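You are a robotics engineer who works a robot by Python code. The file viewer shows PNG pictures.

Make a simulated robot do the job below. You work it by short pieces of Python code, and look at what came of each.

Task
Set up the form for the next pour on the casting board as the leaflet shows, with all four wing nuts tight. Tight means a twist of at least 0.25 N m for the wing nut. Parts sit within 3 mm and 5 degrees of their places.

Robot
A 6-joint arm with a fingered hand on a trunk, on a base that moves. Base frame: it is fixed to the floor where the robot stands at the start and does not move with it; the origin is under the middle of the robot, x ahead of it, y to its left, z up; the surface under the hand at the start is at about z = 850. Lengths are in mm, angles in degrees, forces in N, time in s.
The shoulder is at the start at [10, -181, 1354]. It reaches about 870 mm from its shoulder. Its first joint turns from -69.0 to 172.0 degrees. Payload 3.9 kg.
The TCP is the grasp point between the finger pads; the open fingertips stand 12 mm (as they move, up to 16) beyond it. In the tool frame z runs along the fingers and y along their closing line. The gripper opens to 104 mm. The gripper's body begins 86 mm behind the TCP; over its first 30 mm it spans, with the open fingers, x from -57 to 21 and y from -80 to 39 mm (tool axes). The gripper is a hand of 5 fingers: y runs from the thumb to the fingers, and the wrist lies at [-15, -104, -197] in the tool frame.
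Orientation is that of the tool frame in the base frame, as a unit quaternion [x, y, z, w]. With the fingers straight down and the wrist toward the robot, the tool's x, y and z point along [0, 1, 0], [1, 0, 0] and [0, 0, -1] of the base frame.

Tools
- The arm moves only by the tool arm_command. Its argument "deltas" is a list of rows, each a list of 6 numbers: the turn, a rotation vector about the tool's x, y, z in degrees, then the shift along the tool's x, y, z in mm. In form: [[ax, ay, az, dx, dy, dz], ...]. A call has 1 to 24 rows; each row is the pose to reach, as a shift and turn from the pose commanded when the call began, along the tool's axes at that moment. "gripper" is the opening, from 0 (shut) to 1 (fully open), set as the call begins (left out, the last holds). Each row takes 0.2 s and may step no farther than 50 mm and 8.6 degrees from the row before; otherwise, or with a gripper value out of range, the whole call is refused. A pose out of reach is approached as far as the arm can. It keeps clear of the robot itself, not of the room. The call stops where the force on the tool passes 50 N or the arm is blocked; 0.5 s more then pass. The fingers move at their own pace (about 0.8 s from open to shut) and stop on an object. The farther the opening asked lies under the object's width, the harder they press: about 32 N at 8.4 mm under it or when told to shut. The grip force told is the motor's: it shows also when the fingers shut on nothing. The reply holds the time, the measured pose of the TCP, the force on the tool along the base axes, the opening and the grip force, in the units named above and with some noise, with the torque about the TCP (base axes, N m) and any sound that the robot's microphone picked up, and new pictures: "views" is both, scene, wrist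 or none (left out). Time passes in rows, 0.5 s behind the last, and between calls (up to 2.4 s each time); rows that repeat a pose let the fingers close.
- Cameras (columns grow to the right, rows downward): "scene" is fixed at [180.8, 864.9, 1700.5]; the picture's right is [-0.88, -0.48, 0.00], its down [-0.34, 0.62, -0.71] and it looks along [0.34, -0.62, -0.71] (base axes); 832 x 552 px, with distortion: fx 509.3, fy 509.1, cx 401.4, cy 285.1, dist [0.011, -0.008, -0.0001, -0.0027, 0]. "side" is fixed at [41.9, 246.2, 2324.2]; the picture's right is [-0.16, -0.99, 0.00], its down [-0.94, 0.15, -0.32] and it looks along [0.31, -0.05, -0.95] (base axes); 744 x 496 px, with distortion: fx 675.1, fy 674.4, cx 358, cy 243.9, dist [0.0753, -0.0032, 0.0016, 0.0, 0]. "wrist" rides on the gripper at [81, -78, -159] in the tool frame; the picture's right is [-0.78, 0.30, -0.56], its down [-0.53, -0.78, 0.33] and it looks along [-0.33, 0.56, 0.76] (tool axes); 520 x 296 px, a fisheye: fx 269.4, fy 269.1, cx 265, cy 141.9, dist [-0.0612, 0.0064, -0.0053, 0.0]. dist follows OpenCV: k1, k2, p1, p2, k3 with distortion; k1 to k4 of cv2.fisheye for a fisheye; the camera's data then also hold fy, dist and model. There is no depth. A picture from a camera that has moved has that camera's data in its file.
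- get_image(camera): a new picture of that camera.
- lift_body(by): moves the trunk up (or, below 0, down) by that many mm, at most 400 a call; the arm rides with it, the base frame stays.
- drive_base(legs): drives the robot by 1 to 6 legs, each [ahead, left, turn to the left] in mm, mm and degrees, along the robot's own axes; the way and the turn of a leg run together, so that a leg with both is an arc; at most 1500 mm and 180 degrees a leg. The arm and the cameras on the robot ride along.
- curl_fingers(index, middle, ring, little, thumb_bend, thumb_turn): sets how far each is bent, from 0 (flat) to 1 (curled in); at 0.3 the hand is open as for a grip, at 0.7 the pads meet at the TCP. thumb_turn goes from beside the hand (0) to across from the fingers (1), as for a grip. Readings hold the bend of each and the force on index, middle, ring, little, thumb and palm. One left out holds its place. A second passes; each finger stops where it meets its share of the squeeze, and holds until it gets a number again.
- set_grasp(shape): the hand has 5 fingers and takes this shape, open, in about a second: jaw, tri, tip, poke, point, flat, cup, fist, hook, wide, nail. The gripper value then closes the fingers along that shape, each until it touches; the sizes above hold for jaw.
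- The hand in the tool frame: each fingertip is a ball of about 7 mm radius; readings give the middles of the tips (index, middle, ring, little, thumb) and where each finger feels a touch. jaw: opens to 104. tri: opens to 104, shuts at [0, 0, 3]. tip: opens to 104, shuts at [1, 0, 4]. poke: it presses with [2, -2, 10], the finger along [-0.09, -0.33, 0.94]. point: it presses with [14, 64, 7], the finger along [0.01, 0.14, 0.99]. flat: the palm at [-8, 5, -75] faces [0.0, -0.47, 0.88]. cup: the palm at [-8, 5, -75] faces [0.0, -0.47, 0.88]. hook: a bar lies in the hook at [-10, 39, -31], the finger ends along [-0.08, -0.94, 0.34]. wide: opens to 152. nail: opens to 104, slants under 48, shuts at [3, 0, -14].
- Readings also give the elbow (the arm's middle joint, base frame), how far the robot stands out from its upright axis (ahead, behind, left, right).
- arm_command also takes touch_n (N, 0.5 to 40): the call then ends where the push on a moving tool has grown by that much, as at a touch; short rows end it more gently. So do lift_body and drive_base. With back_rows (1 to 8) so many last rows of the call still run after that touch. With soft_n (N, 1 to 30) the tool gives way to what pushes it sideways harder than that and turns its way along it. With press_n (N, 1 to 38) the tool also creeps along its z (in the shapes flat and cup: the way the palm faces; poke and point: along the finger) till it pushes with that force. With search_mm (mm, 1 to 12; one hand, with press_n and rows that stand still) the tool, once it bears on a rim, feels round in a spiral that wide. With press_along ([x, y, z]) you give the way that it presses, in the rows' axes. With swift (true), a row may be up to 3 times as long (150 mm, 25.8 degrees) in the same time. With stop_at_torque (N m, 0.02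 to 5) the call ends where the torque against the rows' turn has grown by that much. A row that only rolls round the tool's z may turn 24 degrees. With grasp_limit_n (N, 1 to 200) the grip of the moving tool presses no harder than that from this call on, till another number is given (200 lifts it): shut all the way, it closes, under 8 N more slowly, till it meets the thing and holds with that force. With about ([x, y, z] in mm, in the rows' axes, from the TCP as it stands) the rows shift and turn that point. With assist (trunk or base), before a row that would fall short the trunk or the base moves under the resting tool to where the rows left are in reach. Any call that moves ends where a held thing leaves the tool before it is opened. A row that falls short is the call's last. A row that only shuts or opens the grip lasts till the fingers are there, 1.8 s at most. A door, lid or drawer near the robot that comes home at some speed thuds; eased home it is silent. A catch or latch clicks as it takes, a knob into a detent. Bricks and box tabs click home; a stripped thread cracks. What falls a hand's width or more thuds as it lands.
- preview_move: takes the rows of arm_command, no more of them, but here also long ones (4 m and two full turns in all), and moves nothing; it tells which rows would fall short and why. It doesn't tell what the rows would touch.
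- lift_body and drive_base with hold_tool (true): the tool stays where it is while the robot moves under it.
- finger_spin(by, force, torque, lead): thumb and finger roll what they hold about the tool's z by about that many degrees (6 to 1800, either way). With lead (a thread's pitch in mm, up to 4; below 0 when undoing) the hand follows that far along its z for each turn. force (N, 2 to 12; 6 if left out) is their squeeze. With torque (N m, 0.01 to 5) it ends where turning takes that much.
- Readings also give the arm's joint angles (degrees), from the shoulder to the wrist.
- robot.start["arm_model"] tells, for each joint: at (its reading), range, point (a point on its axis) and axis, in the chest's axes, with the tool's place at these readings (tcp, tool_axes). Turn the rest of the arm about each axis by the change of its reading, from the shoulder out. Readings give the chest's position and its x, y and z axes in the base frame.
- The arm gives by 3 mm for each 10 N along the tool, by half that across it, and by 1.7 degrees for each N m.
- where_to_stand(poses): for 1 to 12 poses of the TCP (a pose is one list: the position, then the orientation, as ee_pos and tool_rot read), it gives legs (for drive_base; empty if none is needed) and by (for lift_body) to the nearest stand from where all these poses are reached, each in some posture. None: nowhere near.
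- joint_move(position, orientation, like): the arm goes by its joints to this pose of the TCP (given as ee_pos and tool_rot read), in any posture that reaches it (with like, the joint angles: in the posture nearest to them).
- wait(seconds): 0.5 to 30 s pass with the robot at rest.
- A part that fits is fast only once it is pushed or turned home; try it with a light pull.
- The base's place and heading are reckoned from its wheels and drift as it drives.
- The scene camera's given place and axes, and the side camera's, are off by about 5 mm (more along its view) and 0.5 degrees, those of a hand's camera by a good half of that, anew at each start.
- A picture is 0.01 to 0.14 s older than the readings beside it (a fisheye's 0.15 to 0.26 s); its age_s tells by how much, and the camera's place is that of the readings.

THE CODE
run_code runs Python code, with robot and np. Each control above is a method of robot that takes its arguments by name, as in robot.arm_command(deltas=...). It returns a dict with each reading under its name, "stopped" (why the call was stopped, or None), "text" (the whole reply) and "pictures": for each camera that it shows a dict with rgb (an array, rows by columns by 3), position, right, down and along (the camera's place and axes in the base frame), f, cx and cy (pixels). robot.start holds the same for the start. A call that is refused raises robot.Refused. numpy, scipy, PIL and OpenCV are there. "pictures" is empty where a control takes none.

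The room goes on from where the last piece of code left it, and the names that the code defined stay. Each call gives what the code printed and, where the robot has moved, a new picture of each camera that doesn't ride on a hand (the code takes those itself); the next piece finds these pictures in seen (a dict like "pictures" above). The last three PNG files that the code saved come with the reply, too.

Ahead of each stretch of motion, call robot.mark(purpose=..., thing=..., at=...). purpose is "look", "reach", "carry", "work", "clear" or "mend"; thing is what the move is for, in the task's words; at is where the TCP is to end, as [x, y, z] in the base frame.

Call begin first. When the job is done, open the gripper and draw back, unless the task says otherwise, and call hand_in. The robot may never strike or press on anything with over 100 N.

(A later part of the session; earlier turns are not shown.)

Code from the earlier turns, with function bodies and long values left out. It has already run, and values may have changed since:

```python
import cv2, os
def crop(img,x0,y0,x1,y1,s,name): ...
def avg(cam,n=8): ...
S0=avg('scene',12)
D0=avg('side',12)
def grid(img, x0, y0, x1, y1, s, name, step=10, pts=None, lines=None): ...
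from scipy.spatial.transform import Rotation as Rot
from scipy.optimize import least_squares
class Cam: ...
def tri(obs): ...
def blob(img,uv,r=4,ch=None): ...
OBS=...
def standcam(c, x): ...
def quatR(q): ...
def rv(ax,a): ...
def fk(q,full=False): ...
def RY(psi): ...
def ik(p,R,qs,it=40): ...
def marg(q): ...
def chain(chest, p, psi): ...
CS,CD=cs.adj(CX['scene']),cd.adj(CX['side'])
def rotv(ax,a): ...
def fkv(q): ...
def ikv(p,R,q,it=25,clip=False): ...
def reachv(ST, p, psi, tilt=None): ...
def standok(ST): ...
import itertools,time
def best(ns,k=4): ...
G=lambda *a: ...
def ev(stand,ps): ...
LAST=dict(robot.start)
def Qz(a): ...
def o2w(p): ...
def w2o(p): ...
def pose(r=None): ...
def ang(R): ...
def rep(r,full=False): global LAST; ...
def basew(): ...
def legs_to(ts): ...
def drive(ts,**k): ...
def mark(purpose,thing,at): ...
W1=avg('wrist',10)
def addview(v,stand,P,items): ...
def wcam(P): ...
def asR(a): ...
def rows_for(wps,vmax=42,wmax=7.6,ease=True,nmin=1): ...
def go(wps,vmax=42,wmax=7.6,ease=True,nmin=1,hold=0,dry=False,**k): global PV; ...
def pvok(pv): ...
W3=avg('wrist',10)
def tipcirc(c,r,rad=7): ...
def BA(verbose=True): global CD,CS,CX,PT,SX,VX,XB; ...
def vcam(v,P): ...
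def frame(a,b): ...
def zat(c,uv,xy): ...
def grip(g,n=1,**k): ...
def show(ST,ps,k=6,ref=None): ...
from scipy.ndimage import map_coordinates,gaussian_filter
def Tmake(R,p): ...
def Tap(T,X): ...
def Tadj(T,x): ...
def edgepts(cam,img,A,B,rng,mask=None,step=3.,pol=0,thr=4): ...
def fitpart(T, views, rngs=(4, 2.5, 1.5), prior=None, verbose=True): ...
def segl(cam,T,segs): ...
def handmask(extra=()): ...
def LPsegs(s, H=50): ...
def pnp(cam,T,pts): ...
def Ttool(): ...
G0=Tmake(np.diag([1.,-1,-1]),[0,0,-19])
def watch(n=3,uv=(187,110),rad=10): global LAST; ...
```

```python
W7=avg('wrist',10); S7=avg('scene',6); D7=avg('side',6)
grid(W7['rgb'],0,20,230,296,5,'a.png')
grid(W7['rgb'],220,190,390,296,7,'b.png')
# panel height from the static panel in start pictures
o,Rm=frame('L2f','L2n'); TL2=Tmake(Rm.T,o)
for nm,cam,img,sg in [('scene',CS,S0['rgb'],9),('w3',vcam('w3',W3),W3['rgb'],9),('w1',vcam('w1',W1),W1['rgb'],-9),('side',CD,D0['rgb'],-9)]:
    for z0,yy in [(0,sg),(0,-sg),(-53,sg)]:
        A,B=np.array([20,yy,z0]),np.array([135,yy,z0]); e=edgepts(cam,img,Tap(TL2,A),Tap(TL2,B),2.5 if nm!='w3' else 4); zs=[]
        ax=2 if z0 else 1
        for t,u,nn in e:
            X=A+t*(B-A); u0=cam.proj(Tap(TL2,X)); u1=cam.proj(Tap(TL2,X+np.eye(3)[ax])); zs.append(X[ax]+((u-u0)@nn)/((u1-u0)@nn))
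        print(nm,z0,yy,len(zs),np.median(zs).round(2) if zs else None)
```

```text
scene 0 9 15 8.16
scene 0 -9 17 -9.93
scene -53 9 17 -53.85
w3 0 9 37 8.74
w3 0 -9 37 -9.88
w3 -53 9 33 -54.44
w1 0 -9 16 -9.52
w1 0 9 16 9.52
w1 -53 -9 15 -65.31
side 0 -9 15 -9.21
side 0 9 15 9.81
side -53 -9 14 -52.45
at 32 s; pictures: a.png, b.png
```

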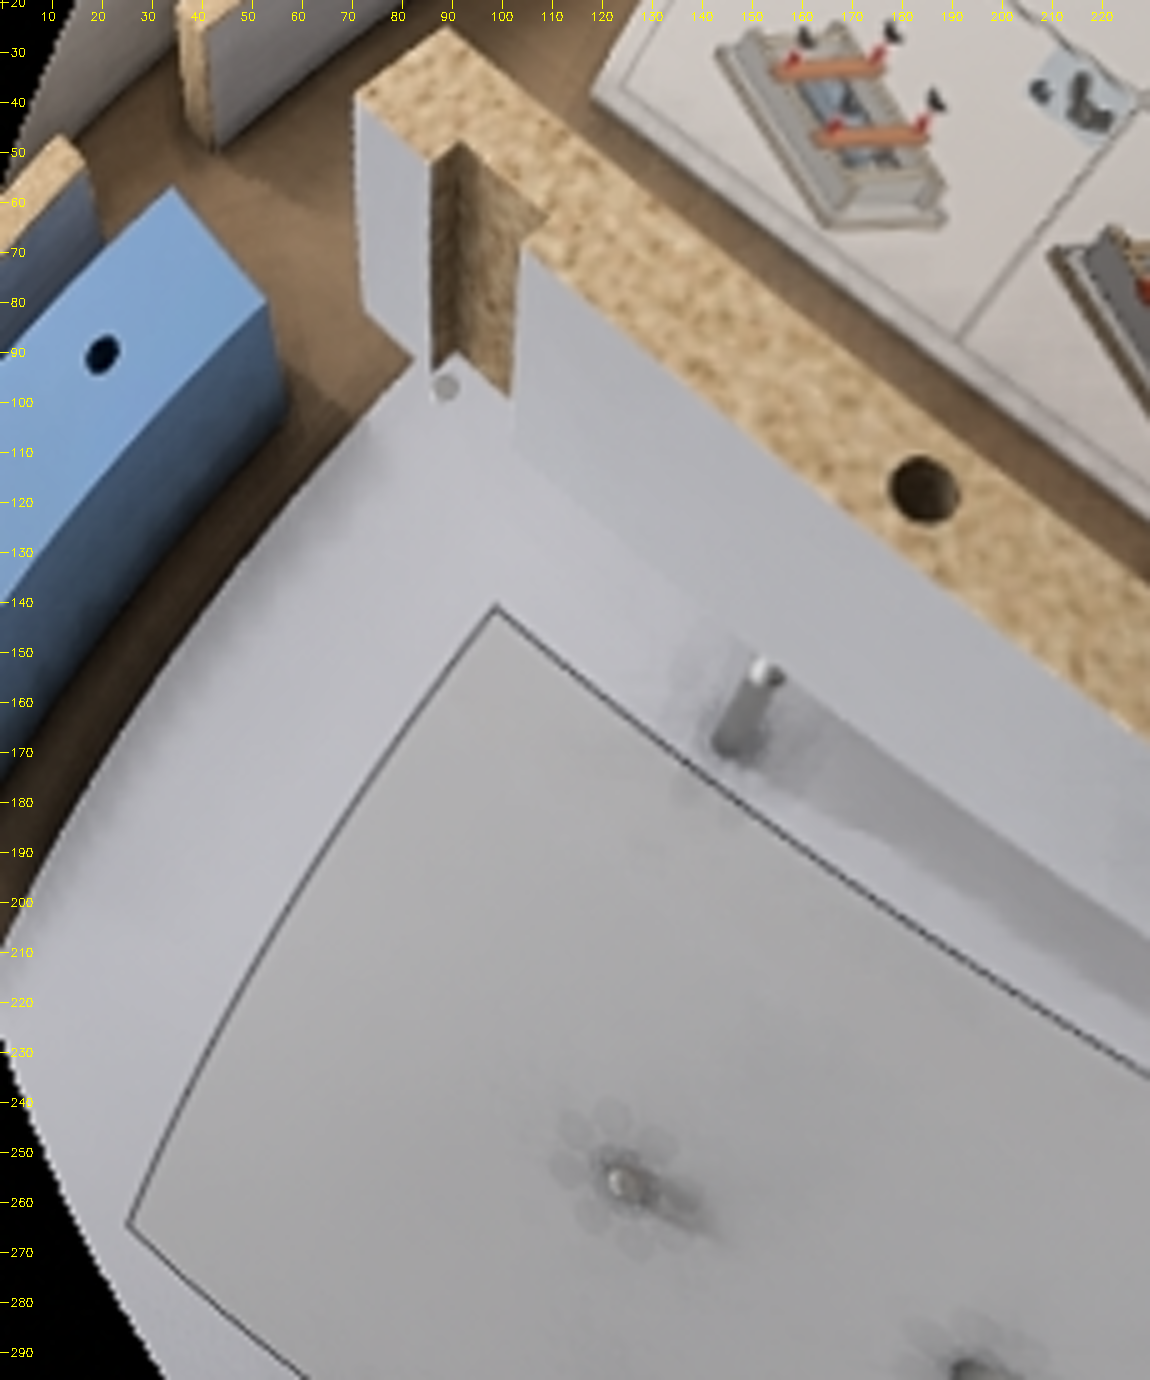

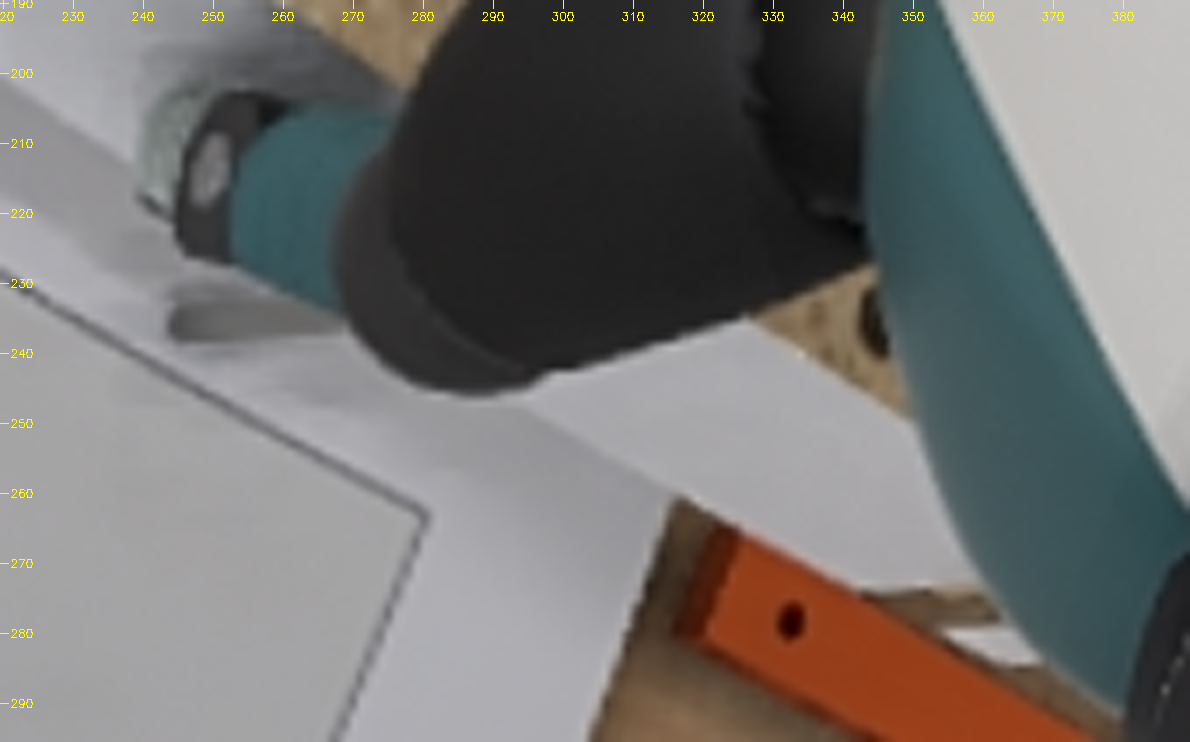

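```python
addview('w7',3,W7,[('Bf',(20,90.5),5.5),('scFL',(88.7,96.9),4.2),('b2L',(332.6,278.4),4),('rFL',(98.8,140.8),0),('rNL',(25.3,264.3),0),('rFR',(280.8,263.2),0),('sFRb',(246.8,235.6),0),('sFLb',(146.2,167.3),0),('Ba',(34.3,56.6),0),('Bb',(52.8,79.5),0),('E2a',(11.3,46.3),0),('pL',(125.3,256),0)])
BA(); ODO=SX[3].copy(); c=vcam('w7',W7)
# board frame
sc=np.array([PT[n] for n in ['scFL','scFR','scNL','scNR']]); ss=np.array([PT[n] for n in ['sFL','sFR','sNL','sNR']])
BO=(sc.mean(0)+np.r_[ss.mean(0)[:2],sc.mean(0)[2]])/2; u=(sc[0]+sc[2]-sc[1]-sc[3]); BA_=np.degrees(np.arctan2(-u[0],u[1])); TB=Tmake(Qz(BA_),BO); print(BO,BA_)
for n in ['scFL','scFR','scNL','scNR','sFL','sFR','sNL','sNR','pL','pR','rFL','rFR','rNL','bdFL','bdNR']: print(n,Tap(np.linalg.inv(TB),PT[n]))
H=54
pts=[((180,9,0),(70.7,38.2)),((180,-9,0),(89,24.7)),((75,0,0),blob(W7['rgb'],(184,117.7),10)),((180,9,-H),(72.2,81)),((160.2,9,-H),(85.8,94.4)),((140.2,9,-H),(101.8,99.7)),((140.2,9,0),(104.4,68.2)),((-140.2,9,-H),(342.5,274.5))]
T,e=pnp(c,Ttool()@G0,pts); print(e)
grid(S7['rgb'],340,205,480,345,7,'a.png',lines=segl(CS,T,LPsegs(1,H)),pts=CS.proj(Tap(T,[(75,0,0),(-75,0,0)])))
grid(D7['rgb'],255,190,460,255,7,'b.png',lines=segl(CD,T,LPsegs(1,H)),pts=CD.proj(Tap(T,[(75,0,0),(-75,0,0)])))
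```

```text
cost 71.23514766464675 232
{'scene': array([-0.02, -0.51,  0.46,  0.06,  1.53,  4.9 ]), 'side': array([-0.08,  0.16, -0.06,  0.87,  1.74,  2.63]), 'wrist': array([-0.28, -0.07, -0.31,  1.79, -0.42, -1.17])} {0: array([0., 0., 0.]), 1: array([-3.19, -3.25,  0.1 ]), 2: array([-3.22,  0.28, -0.42]), 3: array([-5.74, -4.14, -0.29])} sd wrist [0.14 0.11 0.16 0.49 0.68 2.15]
scene None rms 0.17  []
side None rms 0.21  []
wrist w0 rms 0.22 [ 0.01  0.   -0.   -0.07  0.03  0.09] []
wrist w1 rms 0.17 [-0.04 -0.02 -0.02  0.13 -0.07 -0.17] []
wrist w3 rms 0.17 [-0.04 -0.06 -0.    0.04 -0.02 -0.05] []
wrist w7 rms 0.7 [ 0.04  0.07 -0.01 -0.09  0.06  0.12] [('scFL', array([0.85, 3.07]))]
[432.36 185.38 866.36] -3.0777718618583294
scFL [123.   188.83   0.06]
scFR [ 123.08 -188.03   -0.02]
scNL [-123.18  188.13   -0.05]
scNR [-123.26 -188.61    0.01]
sFL [99.92 74.99 74.95]
sFR [ 99.73 -75.13  74.94]
sNL [-99.74  74.91  74.96]
sNR [-99.55 -75.1   74.96]
pL [ 0.11 44.66 18.86]
pR [ -0.46 -44.89  18.86]
rFL [ 89.68 139.64  -0.02]
rFR [  89.54 -139.53   -0.  ]
rNL [-89.68 139.4   -0.  ]
bdFL [134.5  201.15  -0.02]
bdNR [-135.03 -200.07   -0.01]
[-0.06 -0.62 -0.49 -0.45 -0.13 -0.18  1.32 -1.5   1.12 -2.05  0.15  6.48 -1.25 -1.19 -0.54 -0.72]
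at 32 s; pictures: a.png, b.png
```

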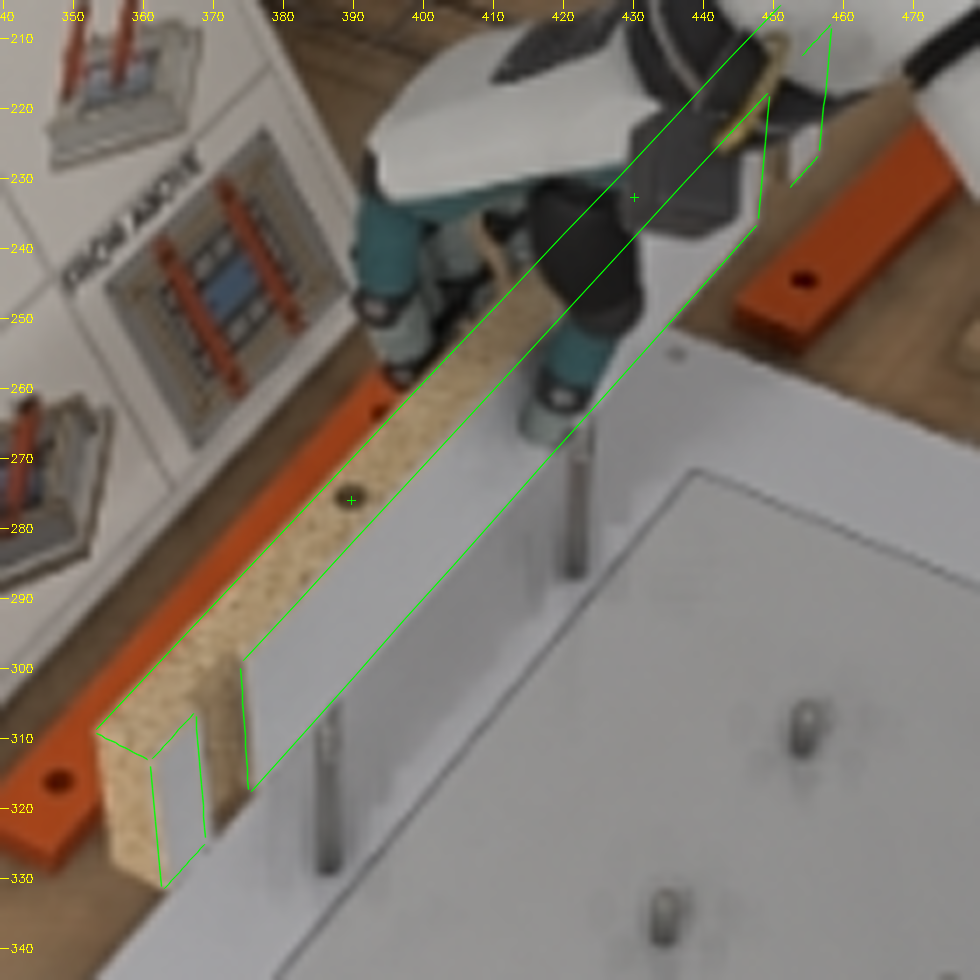

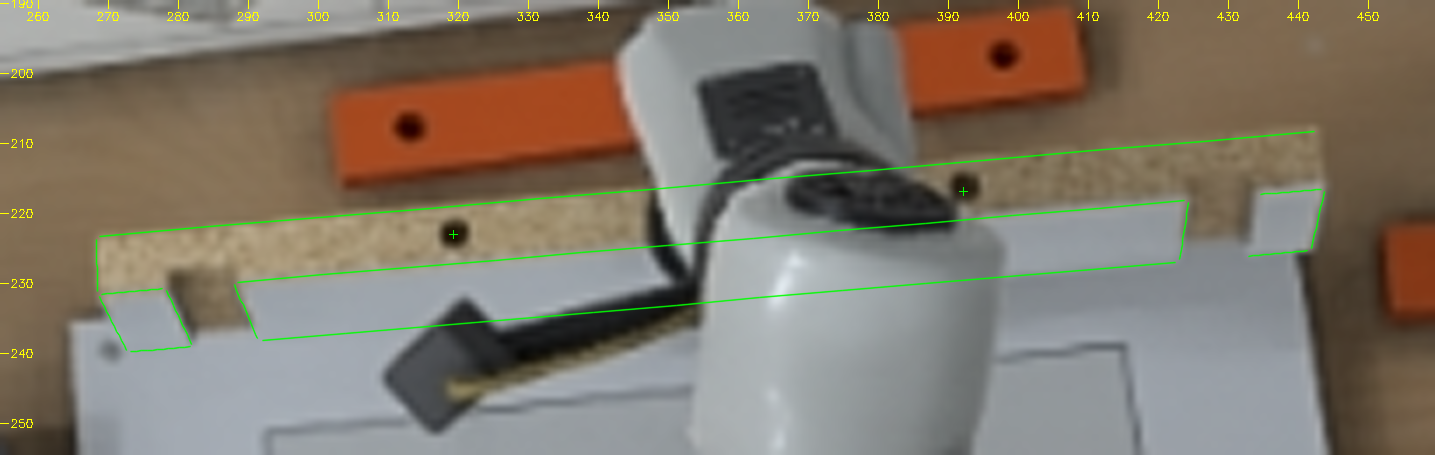

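```python
OBS=[o for o in OBS if not(o[5]=='w7' and o[2]=='scFL')]; OBS.append(('wrist',[o for o in OBS if o[5]=='w7'][0][1],'scFL',np.array([88.7,96.9]),.4,'w7'))
BA(); ODO=SX[3].copy(); c=vcam('w7',W7)
def setboard():
    global TB,BO,BA_,TBi
    sc=np.array([PT[n] for n in ['scFL','scFR','scNL','scNR']]); ss=np.array([PT[n] for n in ['sFL','sFR','sNL','sNR']])
    BO=(sc.mean(0)+np.r_[ss.mean(0)[:2],sc.mean(0)[2]])/2; u=(sc[0]+sc[2]-sc[1]-sc[3]); w=sc[0]+sc[1]-sc[2]-sc[3]
    BA_=np.degrees(np.arctan2(-u[0],u[1])*.7+.3*np.arctan2(w[1],w[0])); TB=Tmake(Qz(BA_),BO); TBi=np.linalg.inv(TB); print('board',BO,BA_)
setboard()
def armspheres():
    Tt=Ttool(); S=[]
    def seg(a,b,r1,r2,n=10):
        for t in np.linspace(0,1,n): S.append((a+t*(b-a),r1+t*(r2-r1)))
    el=o2w(LAST['elbow']); wr=Tap(Tt,(-15,-104,-197)); ch=o2w(LAST['chest position']); A=Qz(ODO[2])@np.array(LAST['chest axes']).T; sh=ch+A@[38,-178,0]
    seg(sh,el,75,70);seg(el,wr,70,50);seg(wr,Tap(Tt,(-15,-140,-245)),62,62,3);seg(wr,Tap(Tt,(-15,25,-70)),50,46);seg(Tap(Tt,(85,-85,-170)),Tap(Tt,(0,-70,-160)),32,22)
    tips=np.array(LAST['fingertips'])
    for t in tips[:4]: seg(Tap(Tt,t),Tap(Tt,(t[0],max(t[1]+20,45),-35)),11,18,5)
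    seg(Tap(Tt,tips[4]),Tap(Tt,(5,-35,-100)),12,25)
    return S
def armmask(cam,shape):
    m=np.zeros(shape[:2],np.uint8)
    for X,r in armspheres():
        d=np.linalg.norm(X-cam.C)
        if (X-cam.C)@cam.R[2]<100: continue
        u=cam.proj(X); cv2.circle(m,(int(u[0]),int(u[1])),int(cam.f*r/d*1.15+2),1,-1)
    return m
def fitLP(T,c,W,S,D,s=1,H=54,show=True):
    views=[]
    for cam,img,m,r,sg in [(c,W['rgb'],handmask(),10,.2),(CS,S['rgb'],armmask(CS,S['rgb'].shape),3.4,.25),(CD,D['rgb'],armmask(CD,D['rgb'].shape),3.4,.15)]:
        pts=[]
        for hx in(75,-75):
            uv=cam.proj(Tap(T,(hx,0,0)))
            if m[int(uv[1]),int(uv[0])]==0: pts.append(((hx,0,0),blob(img,uv,r),sg))
        vis=1 if (cam.C-T[:3,3])@T[:3,1]>0 else -1
        views.append(dict(cam=cam,img=img,mask=m,pts=pts,segs=LPsegs(vis,H)))
    T=fitpart(T,views,rngs=(2.5,1.5,1.5))
    print([[(v['cam'].proj(Tap(T,X))-uv) for X,uv,_ in v['pts']] for v in views])
    Tb=TBi@T; print('in board',Tb[:3,3],'axes',Tb[:3,0].round(4).tolist(),Tb[:3,2].round(4).tolist(),'bottom holes',Tap(Tb,[(75,0,-H),(-75,0,-H)]).tolist())
    Gp=np.linalg.inv(Ttool())@T; print('in hand',Gp[:3,3],np.degrees(Rot.from_matrix(Gp[:3,:3]@G0[:3,:3].T).as_rotvec()))
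    if show: grid(W['rgb'],40,0,400,296,4,'a.png',step=20,lines=segl(c,T,views[0]['segs']))
    return T
TP=fitLP(T,c,W7,S7,D7)
```

```text
cost 32.30951094182379 232
{'scene': array([-0.02, -0.5 ,  0.45,  0.38,  2.03,  4.85]), 'side': array([-0.07,  0.13, -0.05,  0.06,  1.71,  2.23]), 'wrist': array([-0.28, -0.07, -0.31,  1.8 , -0.42, -1.1 ])} {0: array([0., 0., 0.]), 1: array([-3.25, -3.01,  0.1 ]), 2: array([-3.29,  0.41, -0.41]), 3: array([-6.13, -3.31, -0.27])} sd wrist [0.14 0.11 0.16 0.49 0.68 2.14]
scene None rms 0.18  []
side None rms 0.21  []
wrist w0 rms 0.23 [ 0.01 -0.    0.   -0.07  0.03  0.11] []
wrist w1 rms 0.15 [-0.03 -0.01 -0.02  0.12 -0.07 -0.17] []
wrist w3 rms 0.16 [-0.02 -0.03 -0.    0.02 -0.01 -0.02] []
wrist w7 rms 0.22 [ 0.01  0.04 -0.01 -0.05  0.03  0.06] []
board [432.3  185.46 865.73] -3.044600648436159
fit n 351 med 0.59 sd [0.1  0.13 0.06 0.19 0.17 0.33]
[[array([1.62, 0.71])], [array([ 0.54, -0.39])], []]
in board [ 90.83  -5.13 158.78] axes [0.0253, 0.999, -0.0363] [0.0192, 0.0359, 0.9992] bottom holes [[91.68137006734956, 67.85789065660232, 102.09609751777029], [87.89273172027477, -81.99514677296564, 107.54709674796554]]
in hand [ -0.94  -0.34 -19.42] [ 0.99 -2.34  6.51]
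at 32 s; pictures: a.png
```

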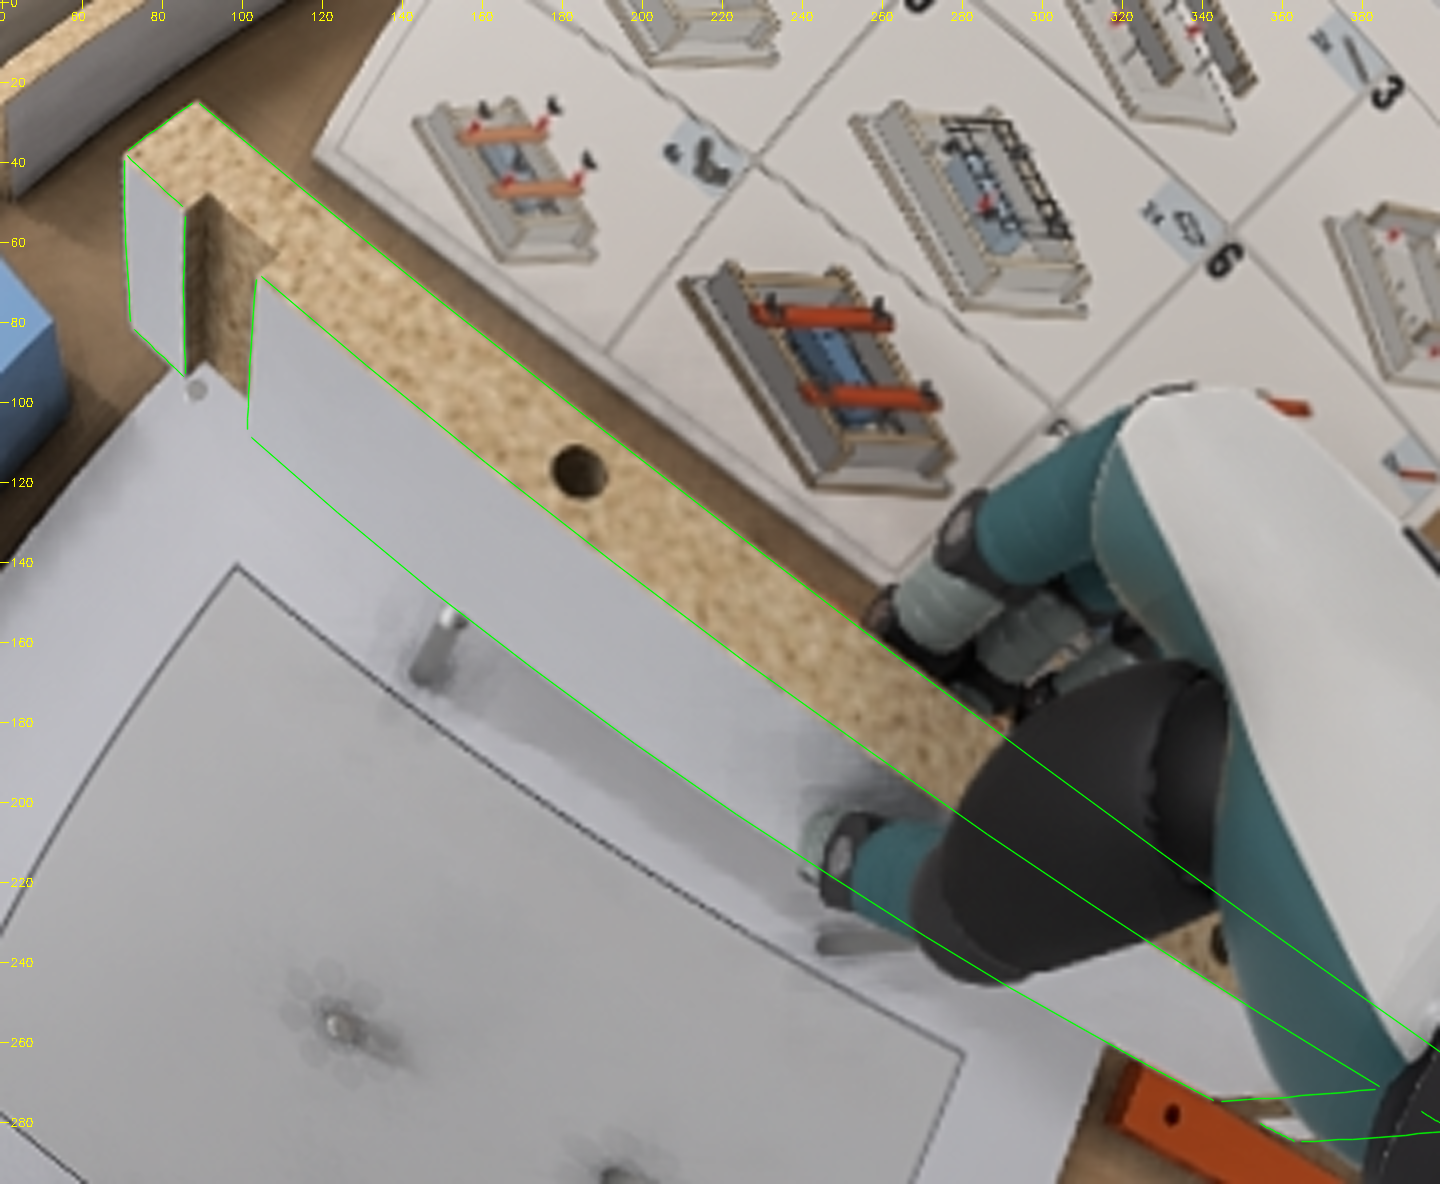

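```python
def blob2(img,uv,r=4,ch=None):
    g=img.astype(float); g=g.mean(2) if ch is None else g[...,ch]
    u,v=uv
    for it in range(4):
        Y,X=np.mgrid[-r-2:r+2.01:.25,-r-2:r+2.01:.25]; w=map_coordinates(g,[Y+v,X+u],order=1); d=np.hypot(X,Y)
        bg=np.median(w[(d>r-0.7)&(d<r+0.7)]); mn=w[d<r].min(); k=(bg-w)/(bg-mn)
        ww=np.clip((k-.3)/.2,0,1)*(d<r); u+=(ww*X).sum()/ww.sum(); v+=(ww*Y).sum()/ww.sum()
    return np.array([u,v])
print(blob2(W7['rgb'],(184,117.7),10),blob2(W3['rgb'],(157.2,157.4),8),blob(W3['rgb'],(157.2,157.4),8),blob2(W3['rgb'],(192.6,88.7),6.5),blob(W3['rgb'],(192.6,88.7),6.5))
def fitLP(T,c,W,S,D,H=54,show=True,force=()):
    views=[]
    for nm,cam,img,m,r,sg in [('w',c,W['rgb'],handmask(),10,.12),('s',CS,S['rgb'],armmask(CS,S['rgb'].shape),3.4,.15),('d',CD,D['rgb'],armmask(CD,D['rgb'].shape),3.2,.1)]:
        pts=[]
        for hx in(75,-75):
            uv=cam.proj(Tap(T,(hx,0,0)))
            if m[int(uv[1]),int(uv[0])]==0 or (nm,hx) in force: pts.append(((hx,0,0),blob2(img,uv,r),sg))
        vis=1 if (cam.C-T[:3,3])@T[:3,1]>0 else -1
        sg_=[tuple((p[0],{9:8.8,-9:-9.7}.get(p[1],p[1]) if p[2]==0 else p[1],p[2]) for p in s) for s in LPsegs(vis,H)]
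        views.append(dict(cam=cam,img=img,mask=m,pts=pts,segs=sg_))
    T=fitpart(T,views,rngs=(2.5,1.5,1.5))
    print([[(v['cam'].proj(Tap(T,X))-uv) for X,uv,_ in v['pts']] for v in views])
    Tb=TBi@T; print('in board',Tb[:3,3],'axes',Tb[:3,0].round(4).tolist(),Tb[:3,2].round(4).tolist(),'bottom holes',Tap(Tb,[(75,0,-H),(-75,0,-H)]).round(2).tolist())
    Gp=np.linalg.inv(Ttool())@T; print('in hand',Gp[:3,3],np.degrees(Rot.from_matrix(Gp[:3,:3]@G0[:3,:3].T).as_rotvec()))
    if show: grid(W['rgb'],40,0,400,296,4,'a.png',step=20,lines=segl(c,T,views[0]['segs']))
    return T
TP=fitLP(TP,c,W7,S7,D7,force=[('d',75)],show=False)
print(CD.proj(Tap(TP,(-75,0,0))))
for H_ in (53,55): fitLP(TP,c,W7,S7,D7,H=H_,force=[('d',75)],show=False)
```

```text
[184.24 117.72] [157.13 157.63] [157.1  157.85] [192.66  88.98] [192.69  89.04]
fit n 355 med 0.35 sd [0.08 0.11 0.05 0.13 0.14 0.27]
[[array([0.5 , 0.89])], [array([0.43, 0.02])], [array([-0.04,  0.23])]]
in board [ 90.85  -4.82 158.13] axes [0.0255, 0.9989, -0.0384] [0.0154, 0.038, 0.9992] bottom holes [[91.93, 68.05, 101.3], [88.1, -81.79, 107.06]]
in hand [ -0.63  -0.29 -18.77] [ 0.78 -2.47  6.53]
[392.23 216.48]
fit n 355 med 0.42 sd [0.09 0.11 0.05 0.13 0.16 0.29]
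[[array([0.59, 0.95])], [array([0.43, 0.02])], [array([-0.  ,  0.21])]]
in board [ 90.88  -4.89 158.04] axes [0.0258, 0.9989, -0.0382] [0.0228, 0.0377, 0.999] bottom holes [[91.6, 68.03, 102.22], [87.73, -81.81, 107.96]]
in hand [ -0.71  -0.27 -18.67] [ 1.2  -2.44  6.55]
fit n 353 med 0.29 sd [0.08 0.1  0.05 0.14 0.13 0.24]
[[array([0.39, 0.8 ])], [array([0.42, 0.03])], [array([-0.08,  0.24])]]
in board [ 90.81  -4.73 158.24] axes [0.0255, 0.9989, -0.0389] [0.0083, 0.0387, 0.9992] bottom holes [[92.26, 68.06, 100.37], [88.43, -81.77, 106.2]]
in hand [ -0.54  -0.32 -18.88] [ 0.37 -2.52  6.52]
at 32 s; pictures: none, as the robot has not moved
```

```python
HP=54.6
TP=fitLP(TP,c,W7,S7,D7,H=HP,force=[('d',75)],show=False)
def target(TP,Tdes):
    Tn=Tdes@np.linalg.inv(TP)@Ttool(); return Tn[:3,3],Tn[:3,:3]
def far_des(zb): return TB@Tmake(Qz(90),(99.8,0,zb+HP))
GP=np.linalg.inv(Ttool())@TP
go([target(TP,far_des(81))],vmax=10,wmax=2,hold=1)
# localisation of the wrist camera from board marks
def linepts(cam,img,A,B,mask,rng=3,step=5):
    g=gaussian_filter(img.astype(float).mean(2),.5); n=max(2,int(np.linalg.norm(cam.proj(A)-cam.proj(B))/step)); out=[]; s=np.arange(-rng-2,rng+2.01,.25)
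    for t in (np.arange(n)+.5)/n:
        X=A+t*(B-A); u=cam.proj(X); tg=cam.proj(X+(B-A)*1e-3)-u; tg/=np.linalg.norm(tg); nn=np.array([-tg[1],tg[0]])
        if not(4<u[0]<515 and 4<u[1]<291) or mask[int(u[1]),int(u[0])]: continue
        pr=np.mean([map_coordinates(g,[u[1]+s*nn[1]+k*tg[1],u[0]+s*nn[0]+k*tg[0]],order=1) for k in(-2,-1,0,1,2)],0)
        m=np.minimum(pr[:-16],pr[16:])-pr[8:-8]; i=np.argmax(m)
        if m[i]<8 or i<2 or i>len(m)-3: continue
        a=slice(max(0,i-5),i+6); w=np.clip(m[a]-.4*m[i],0,None); out.append((X,u+nn*(w@s[8:-8][a])/w.sum(),nn))
    return out
RECT=np.array([(89.7,139.55,0),(89.7,-139.55,0),(-89.7,-139.55,0),(-89.7,139.55,0)])
def boxmask(m,cam,T,lo,hi,pad=3):
    X=np.array([(x,y,z) for x in np.linspace(lo[0],hi[0],12) for y in np.linspace(lo[1],hi[1],12) for z in(lo[2],hi[2])]); 
    mm=np.zeros_like(m); long=0 if hi[0]-lo[0]>hi[1]-lo[1] else 1; ed=np.linspace(lo[long],hi[long],12)
    for a,b in zip(ed[:-1],ed[1:]):
        l=list(lo);h=list(hi);l[long]=a;h[long]=b
        U=cam.proj(Tap(T,list(itertools.product(*zip(l,h))))); cv2.fillConvexPoly(mm,cv2.convexHull(U.round().astype(np.int32)),1)
    return m|cv2.dilate(mm,np.ones((2*pad+1,2*pad+1),np.uint8))
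def localize(P,mask,pts=(),rngs=(3,1.5),free=(.12,.12,.12,.4,.4,.4),lines=True):
    c0=wcam(P); c=c0
    for rng in rngs:
        R_=Tap(TB,RECT); E=sum([linepts(c,P['rgb'],R_[i],R_[(i+1)%4],mask,rng) for i in range(4)],[]) if lines else []
        X=np.array([e[0] for e in E]);U=np.array([e[1] for e in E]);N=np.array([e[2] for e in E])
        def f(x):
            cc=c0.adj(x); r=[x/np.array(free)]
            if len(E): r.append(((cc.proj(X)-U)*N).sum(1)/.6)
            for Xw,uv,sg in pts: r.append((cc.proj(Xw)-uv)/sg)
            return np.concatenate(r)
        s=least_squares(f,np.zeros(6),loss='cauchy',f_scale=1.5); c=c0.adj(s.x)
    print('loc n',len(E),'adj',s.x,'med',np.median(np.abs(s.fun[6:])).round(2)); return c
def lookLP(GP,force=(),boxes=()):
    global W,S,D,cW
    W=avg('wrist',8);S=avg('scene',4);D=avg('side',4); T=Ttool()@GP; c=wcam(W)
    m=boxmask(handmask(),c,T,(-180,-9,-55),(180,9,0))
    for b in boxes: m=boxmask(m,c,*b)
    cW=localize(W,m)
    T=fitpart(T,[dict(cam=cW,img=W['rgb'],mask=handmask(),segs=LPsegs(1 if (cW.C-T[:3,3])@T[:3,1]>0 else -1,HP))],rngs=(7,4),prior=np.array([1,1,5,1,1,1.]),verbose=False)
    return fitLP(T,cW,W,S,D,H=HP,force=force)
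TP=lookLP(GP,force=[('d',75)])
grid(D['rgb'],255,190,460,255,7,'b.png',pts=CD.proj(Tap(TP,[(75,0,0),(-75,0,0)])))
```

```text
fit n 353 med 0.3 sd [0.08 0.1  0.04 0.14 0.13 0.24]
[[array([0.45, 0.85])], [array([0.43, 0.03])], [array([-0.06,  0.23])]]
in board [ 90.84  -4.78 158.16] axes [0.0254, 0.9989, -0.0384] [0.0112, 0.0381, 0.9992] bottom holes [[92.13, 68.06, 100.73], [88.32, -81.78, 106.49]]
in hand [ -0.59  -0.29 -18.8 ] [ 0.54 -2.48  6.51]
t 33.8 stop None p [534.9 183.1 980.6] ypr [ 3.53  2.69 -0.49] F [0.7, -0.4, -4.0] M [0.01, 0.01, 0.0] gap 11.3 gf 14.0 q [-20, 53, 0, 125, 23, -64, 50]
loc n 80 adj [ 0.11 -0.24  0.1   0.39  0.09 -0.22] med 0.03
fit n 353 med 0.38 sd [0.08 0.09 0.04 0.09 0.13 0.24]
[[array([-0.05,  0.42])], [array([ 0.49, -0.09])], [array([0.04, 0.32])]]
in board [100.44   1.88 133.57] axes [0.0152, 0.9998, -0.0153] [-0.0034, 0.0154, 0.9999] bottom holes [[101.76, 76.02, 77.83], [99.49, -73.95, 80.13]]
in hand [ -0.11  -2.06 -18.76] [ 0.33 -3.58  7.44]
at 34 s; pictures: scene, side, a.png, b.png
```

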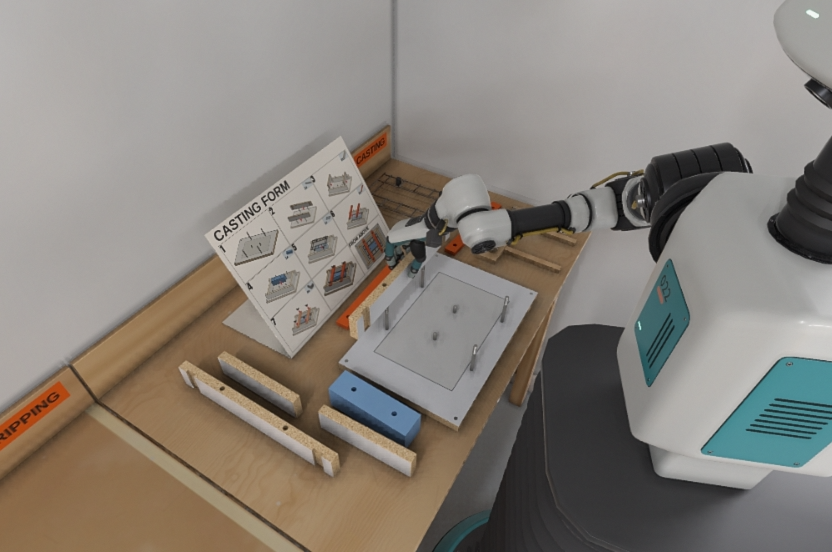

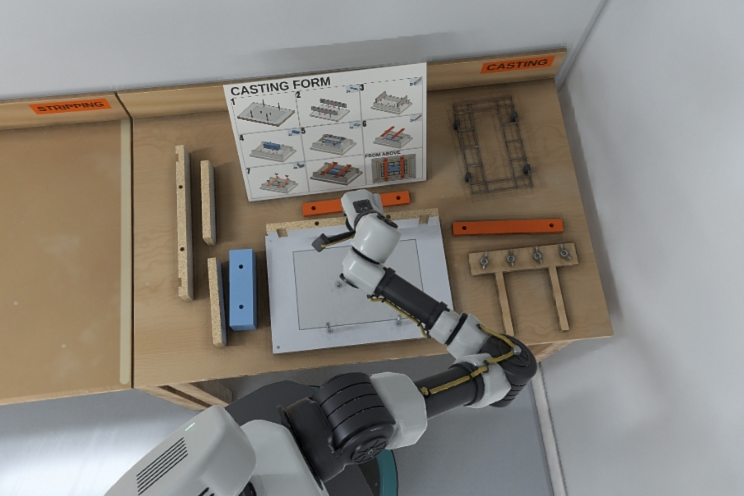

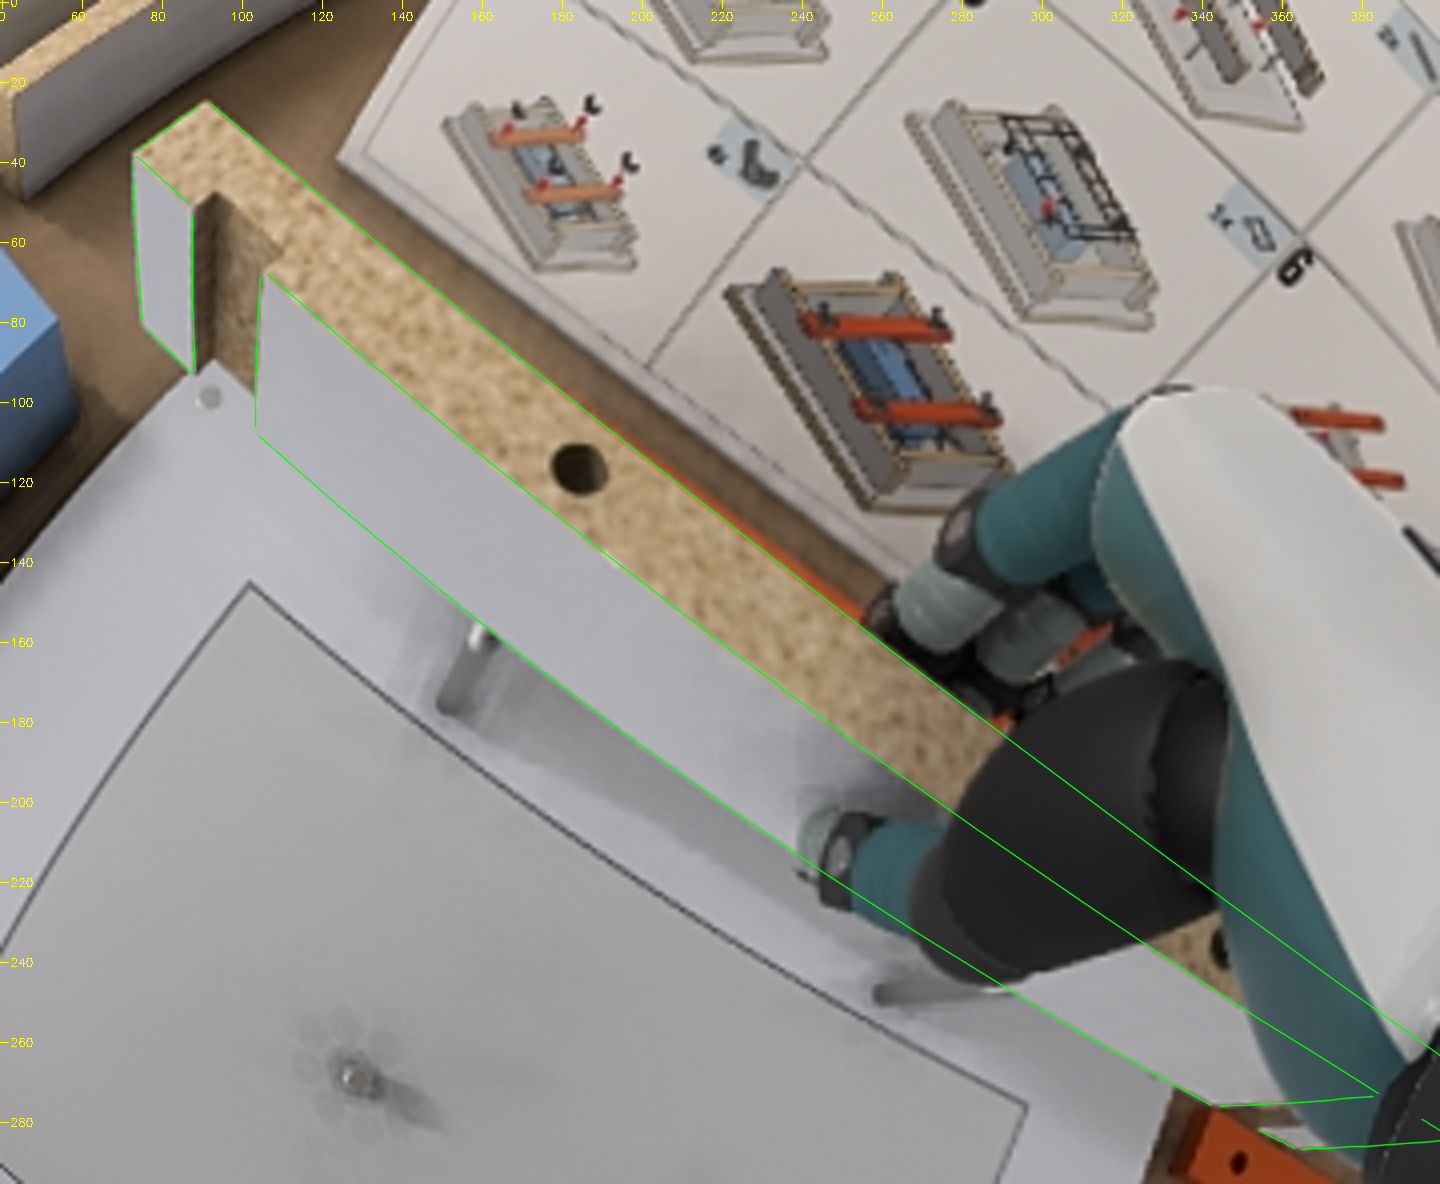

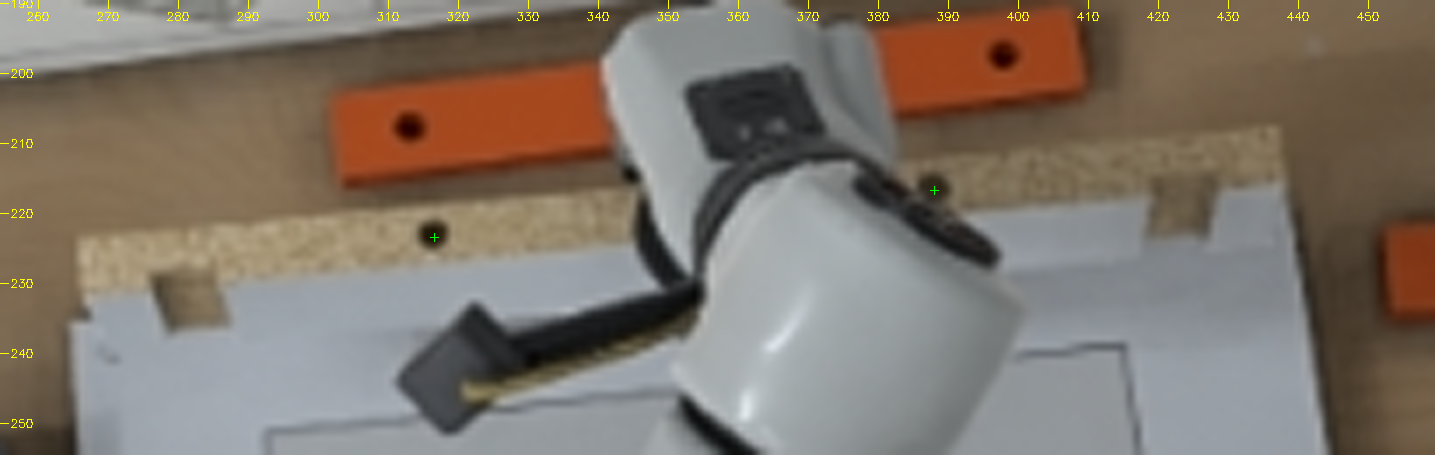

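```python
def far_des(zb): return TB@Tmake(Qz(90),(99.6,0,zb+HP))
GP=np.linalg.inv(Ttool())@TP
go([target(TP,far_des(78))],vmax=10,wmax=2,hold=1)
TP=lookLP(GP,force=[('d',75)])
```

```text
t 34.5 stop None p [532.5 181.8 979.3] ypr [ 4.27  3.82 -0.11] F [-0.7, -0.1, -2.1] M [0.0, 0.02, -0.02] gap 11.3 gf 13.6 q [-22, 57, 0, 124, 25, -60, 52]
loc n 82 adj [ 0.1  -0.55 -0.01 -0.07  0.32  0.39] med 0.06
fit n 354 med 0.49 sd [0.08 0.13 0.06 0.19 0.17 0.33]
[[array([0.33, 0.85])], [array([ 0.23, -0.75])], [array([ 0.44, -0.5 ])]]
in board [101.55  -1.08 133.48] axes [0.003, 1.0, 0.0041] [-0.0053, -0.0041, 1.0] bottom holes [[102.06, 74.14, 79.19], [101.62, -75.86, 78.58]]
in hand [ -1.59   1.07 -20.06] [-0.17 -3.6   7.47]
at 35 s; pictures: scene, side, a.png
```

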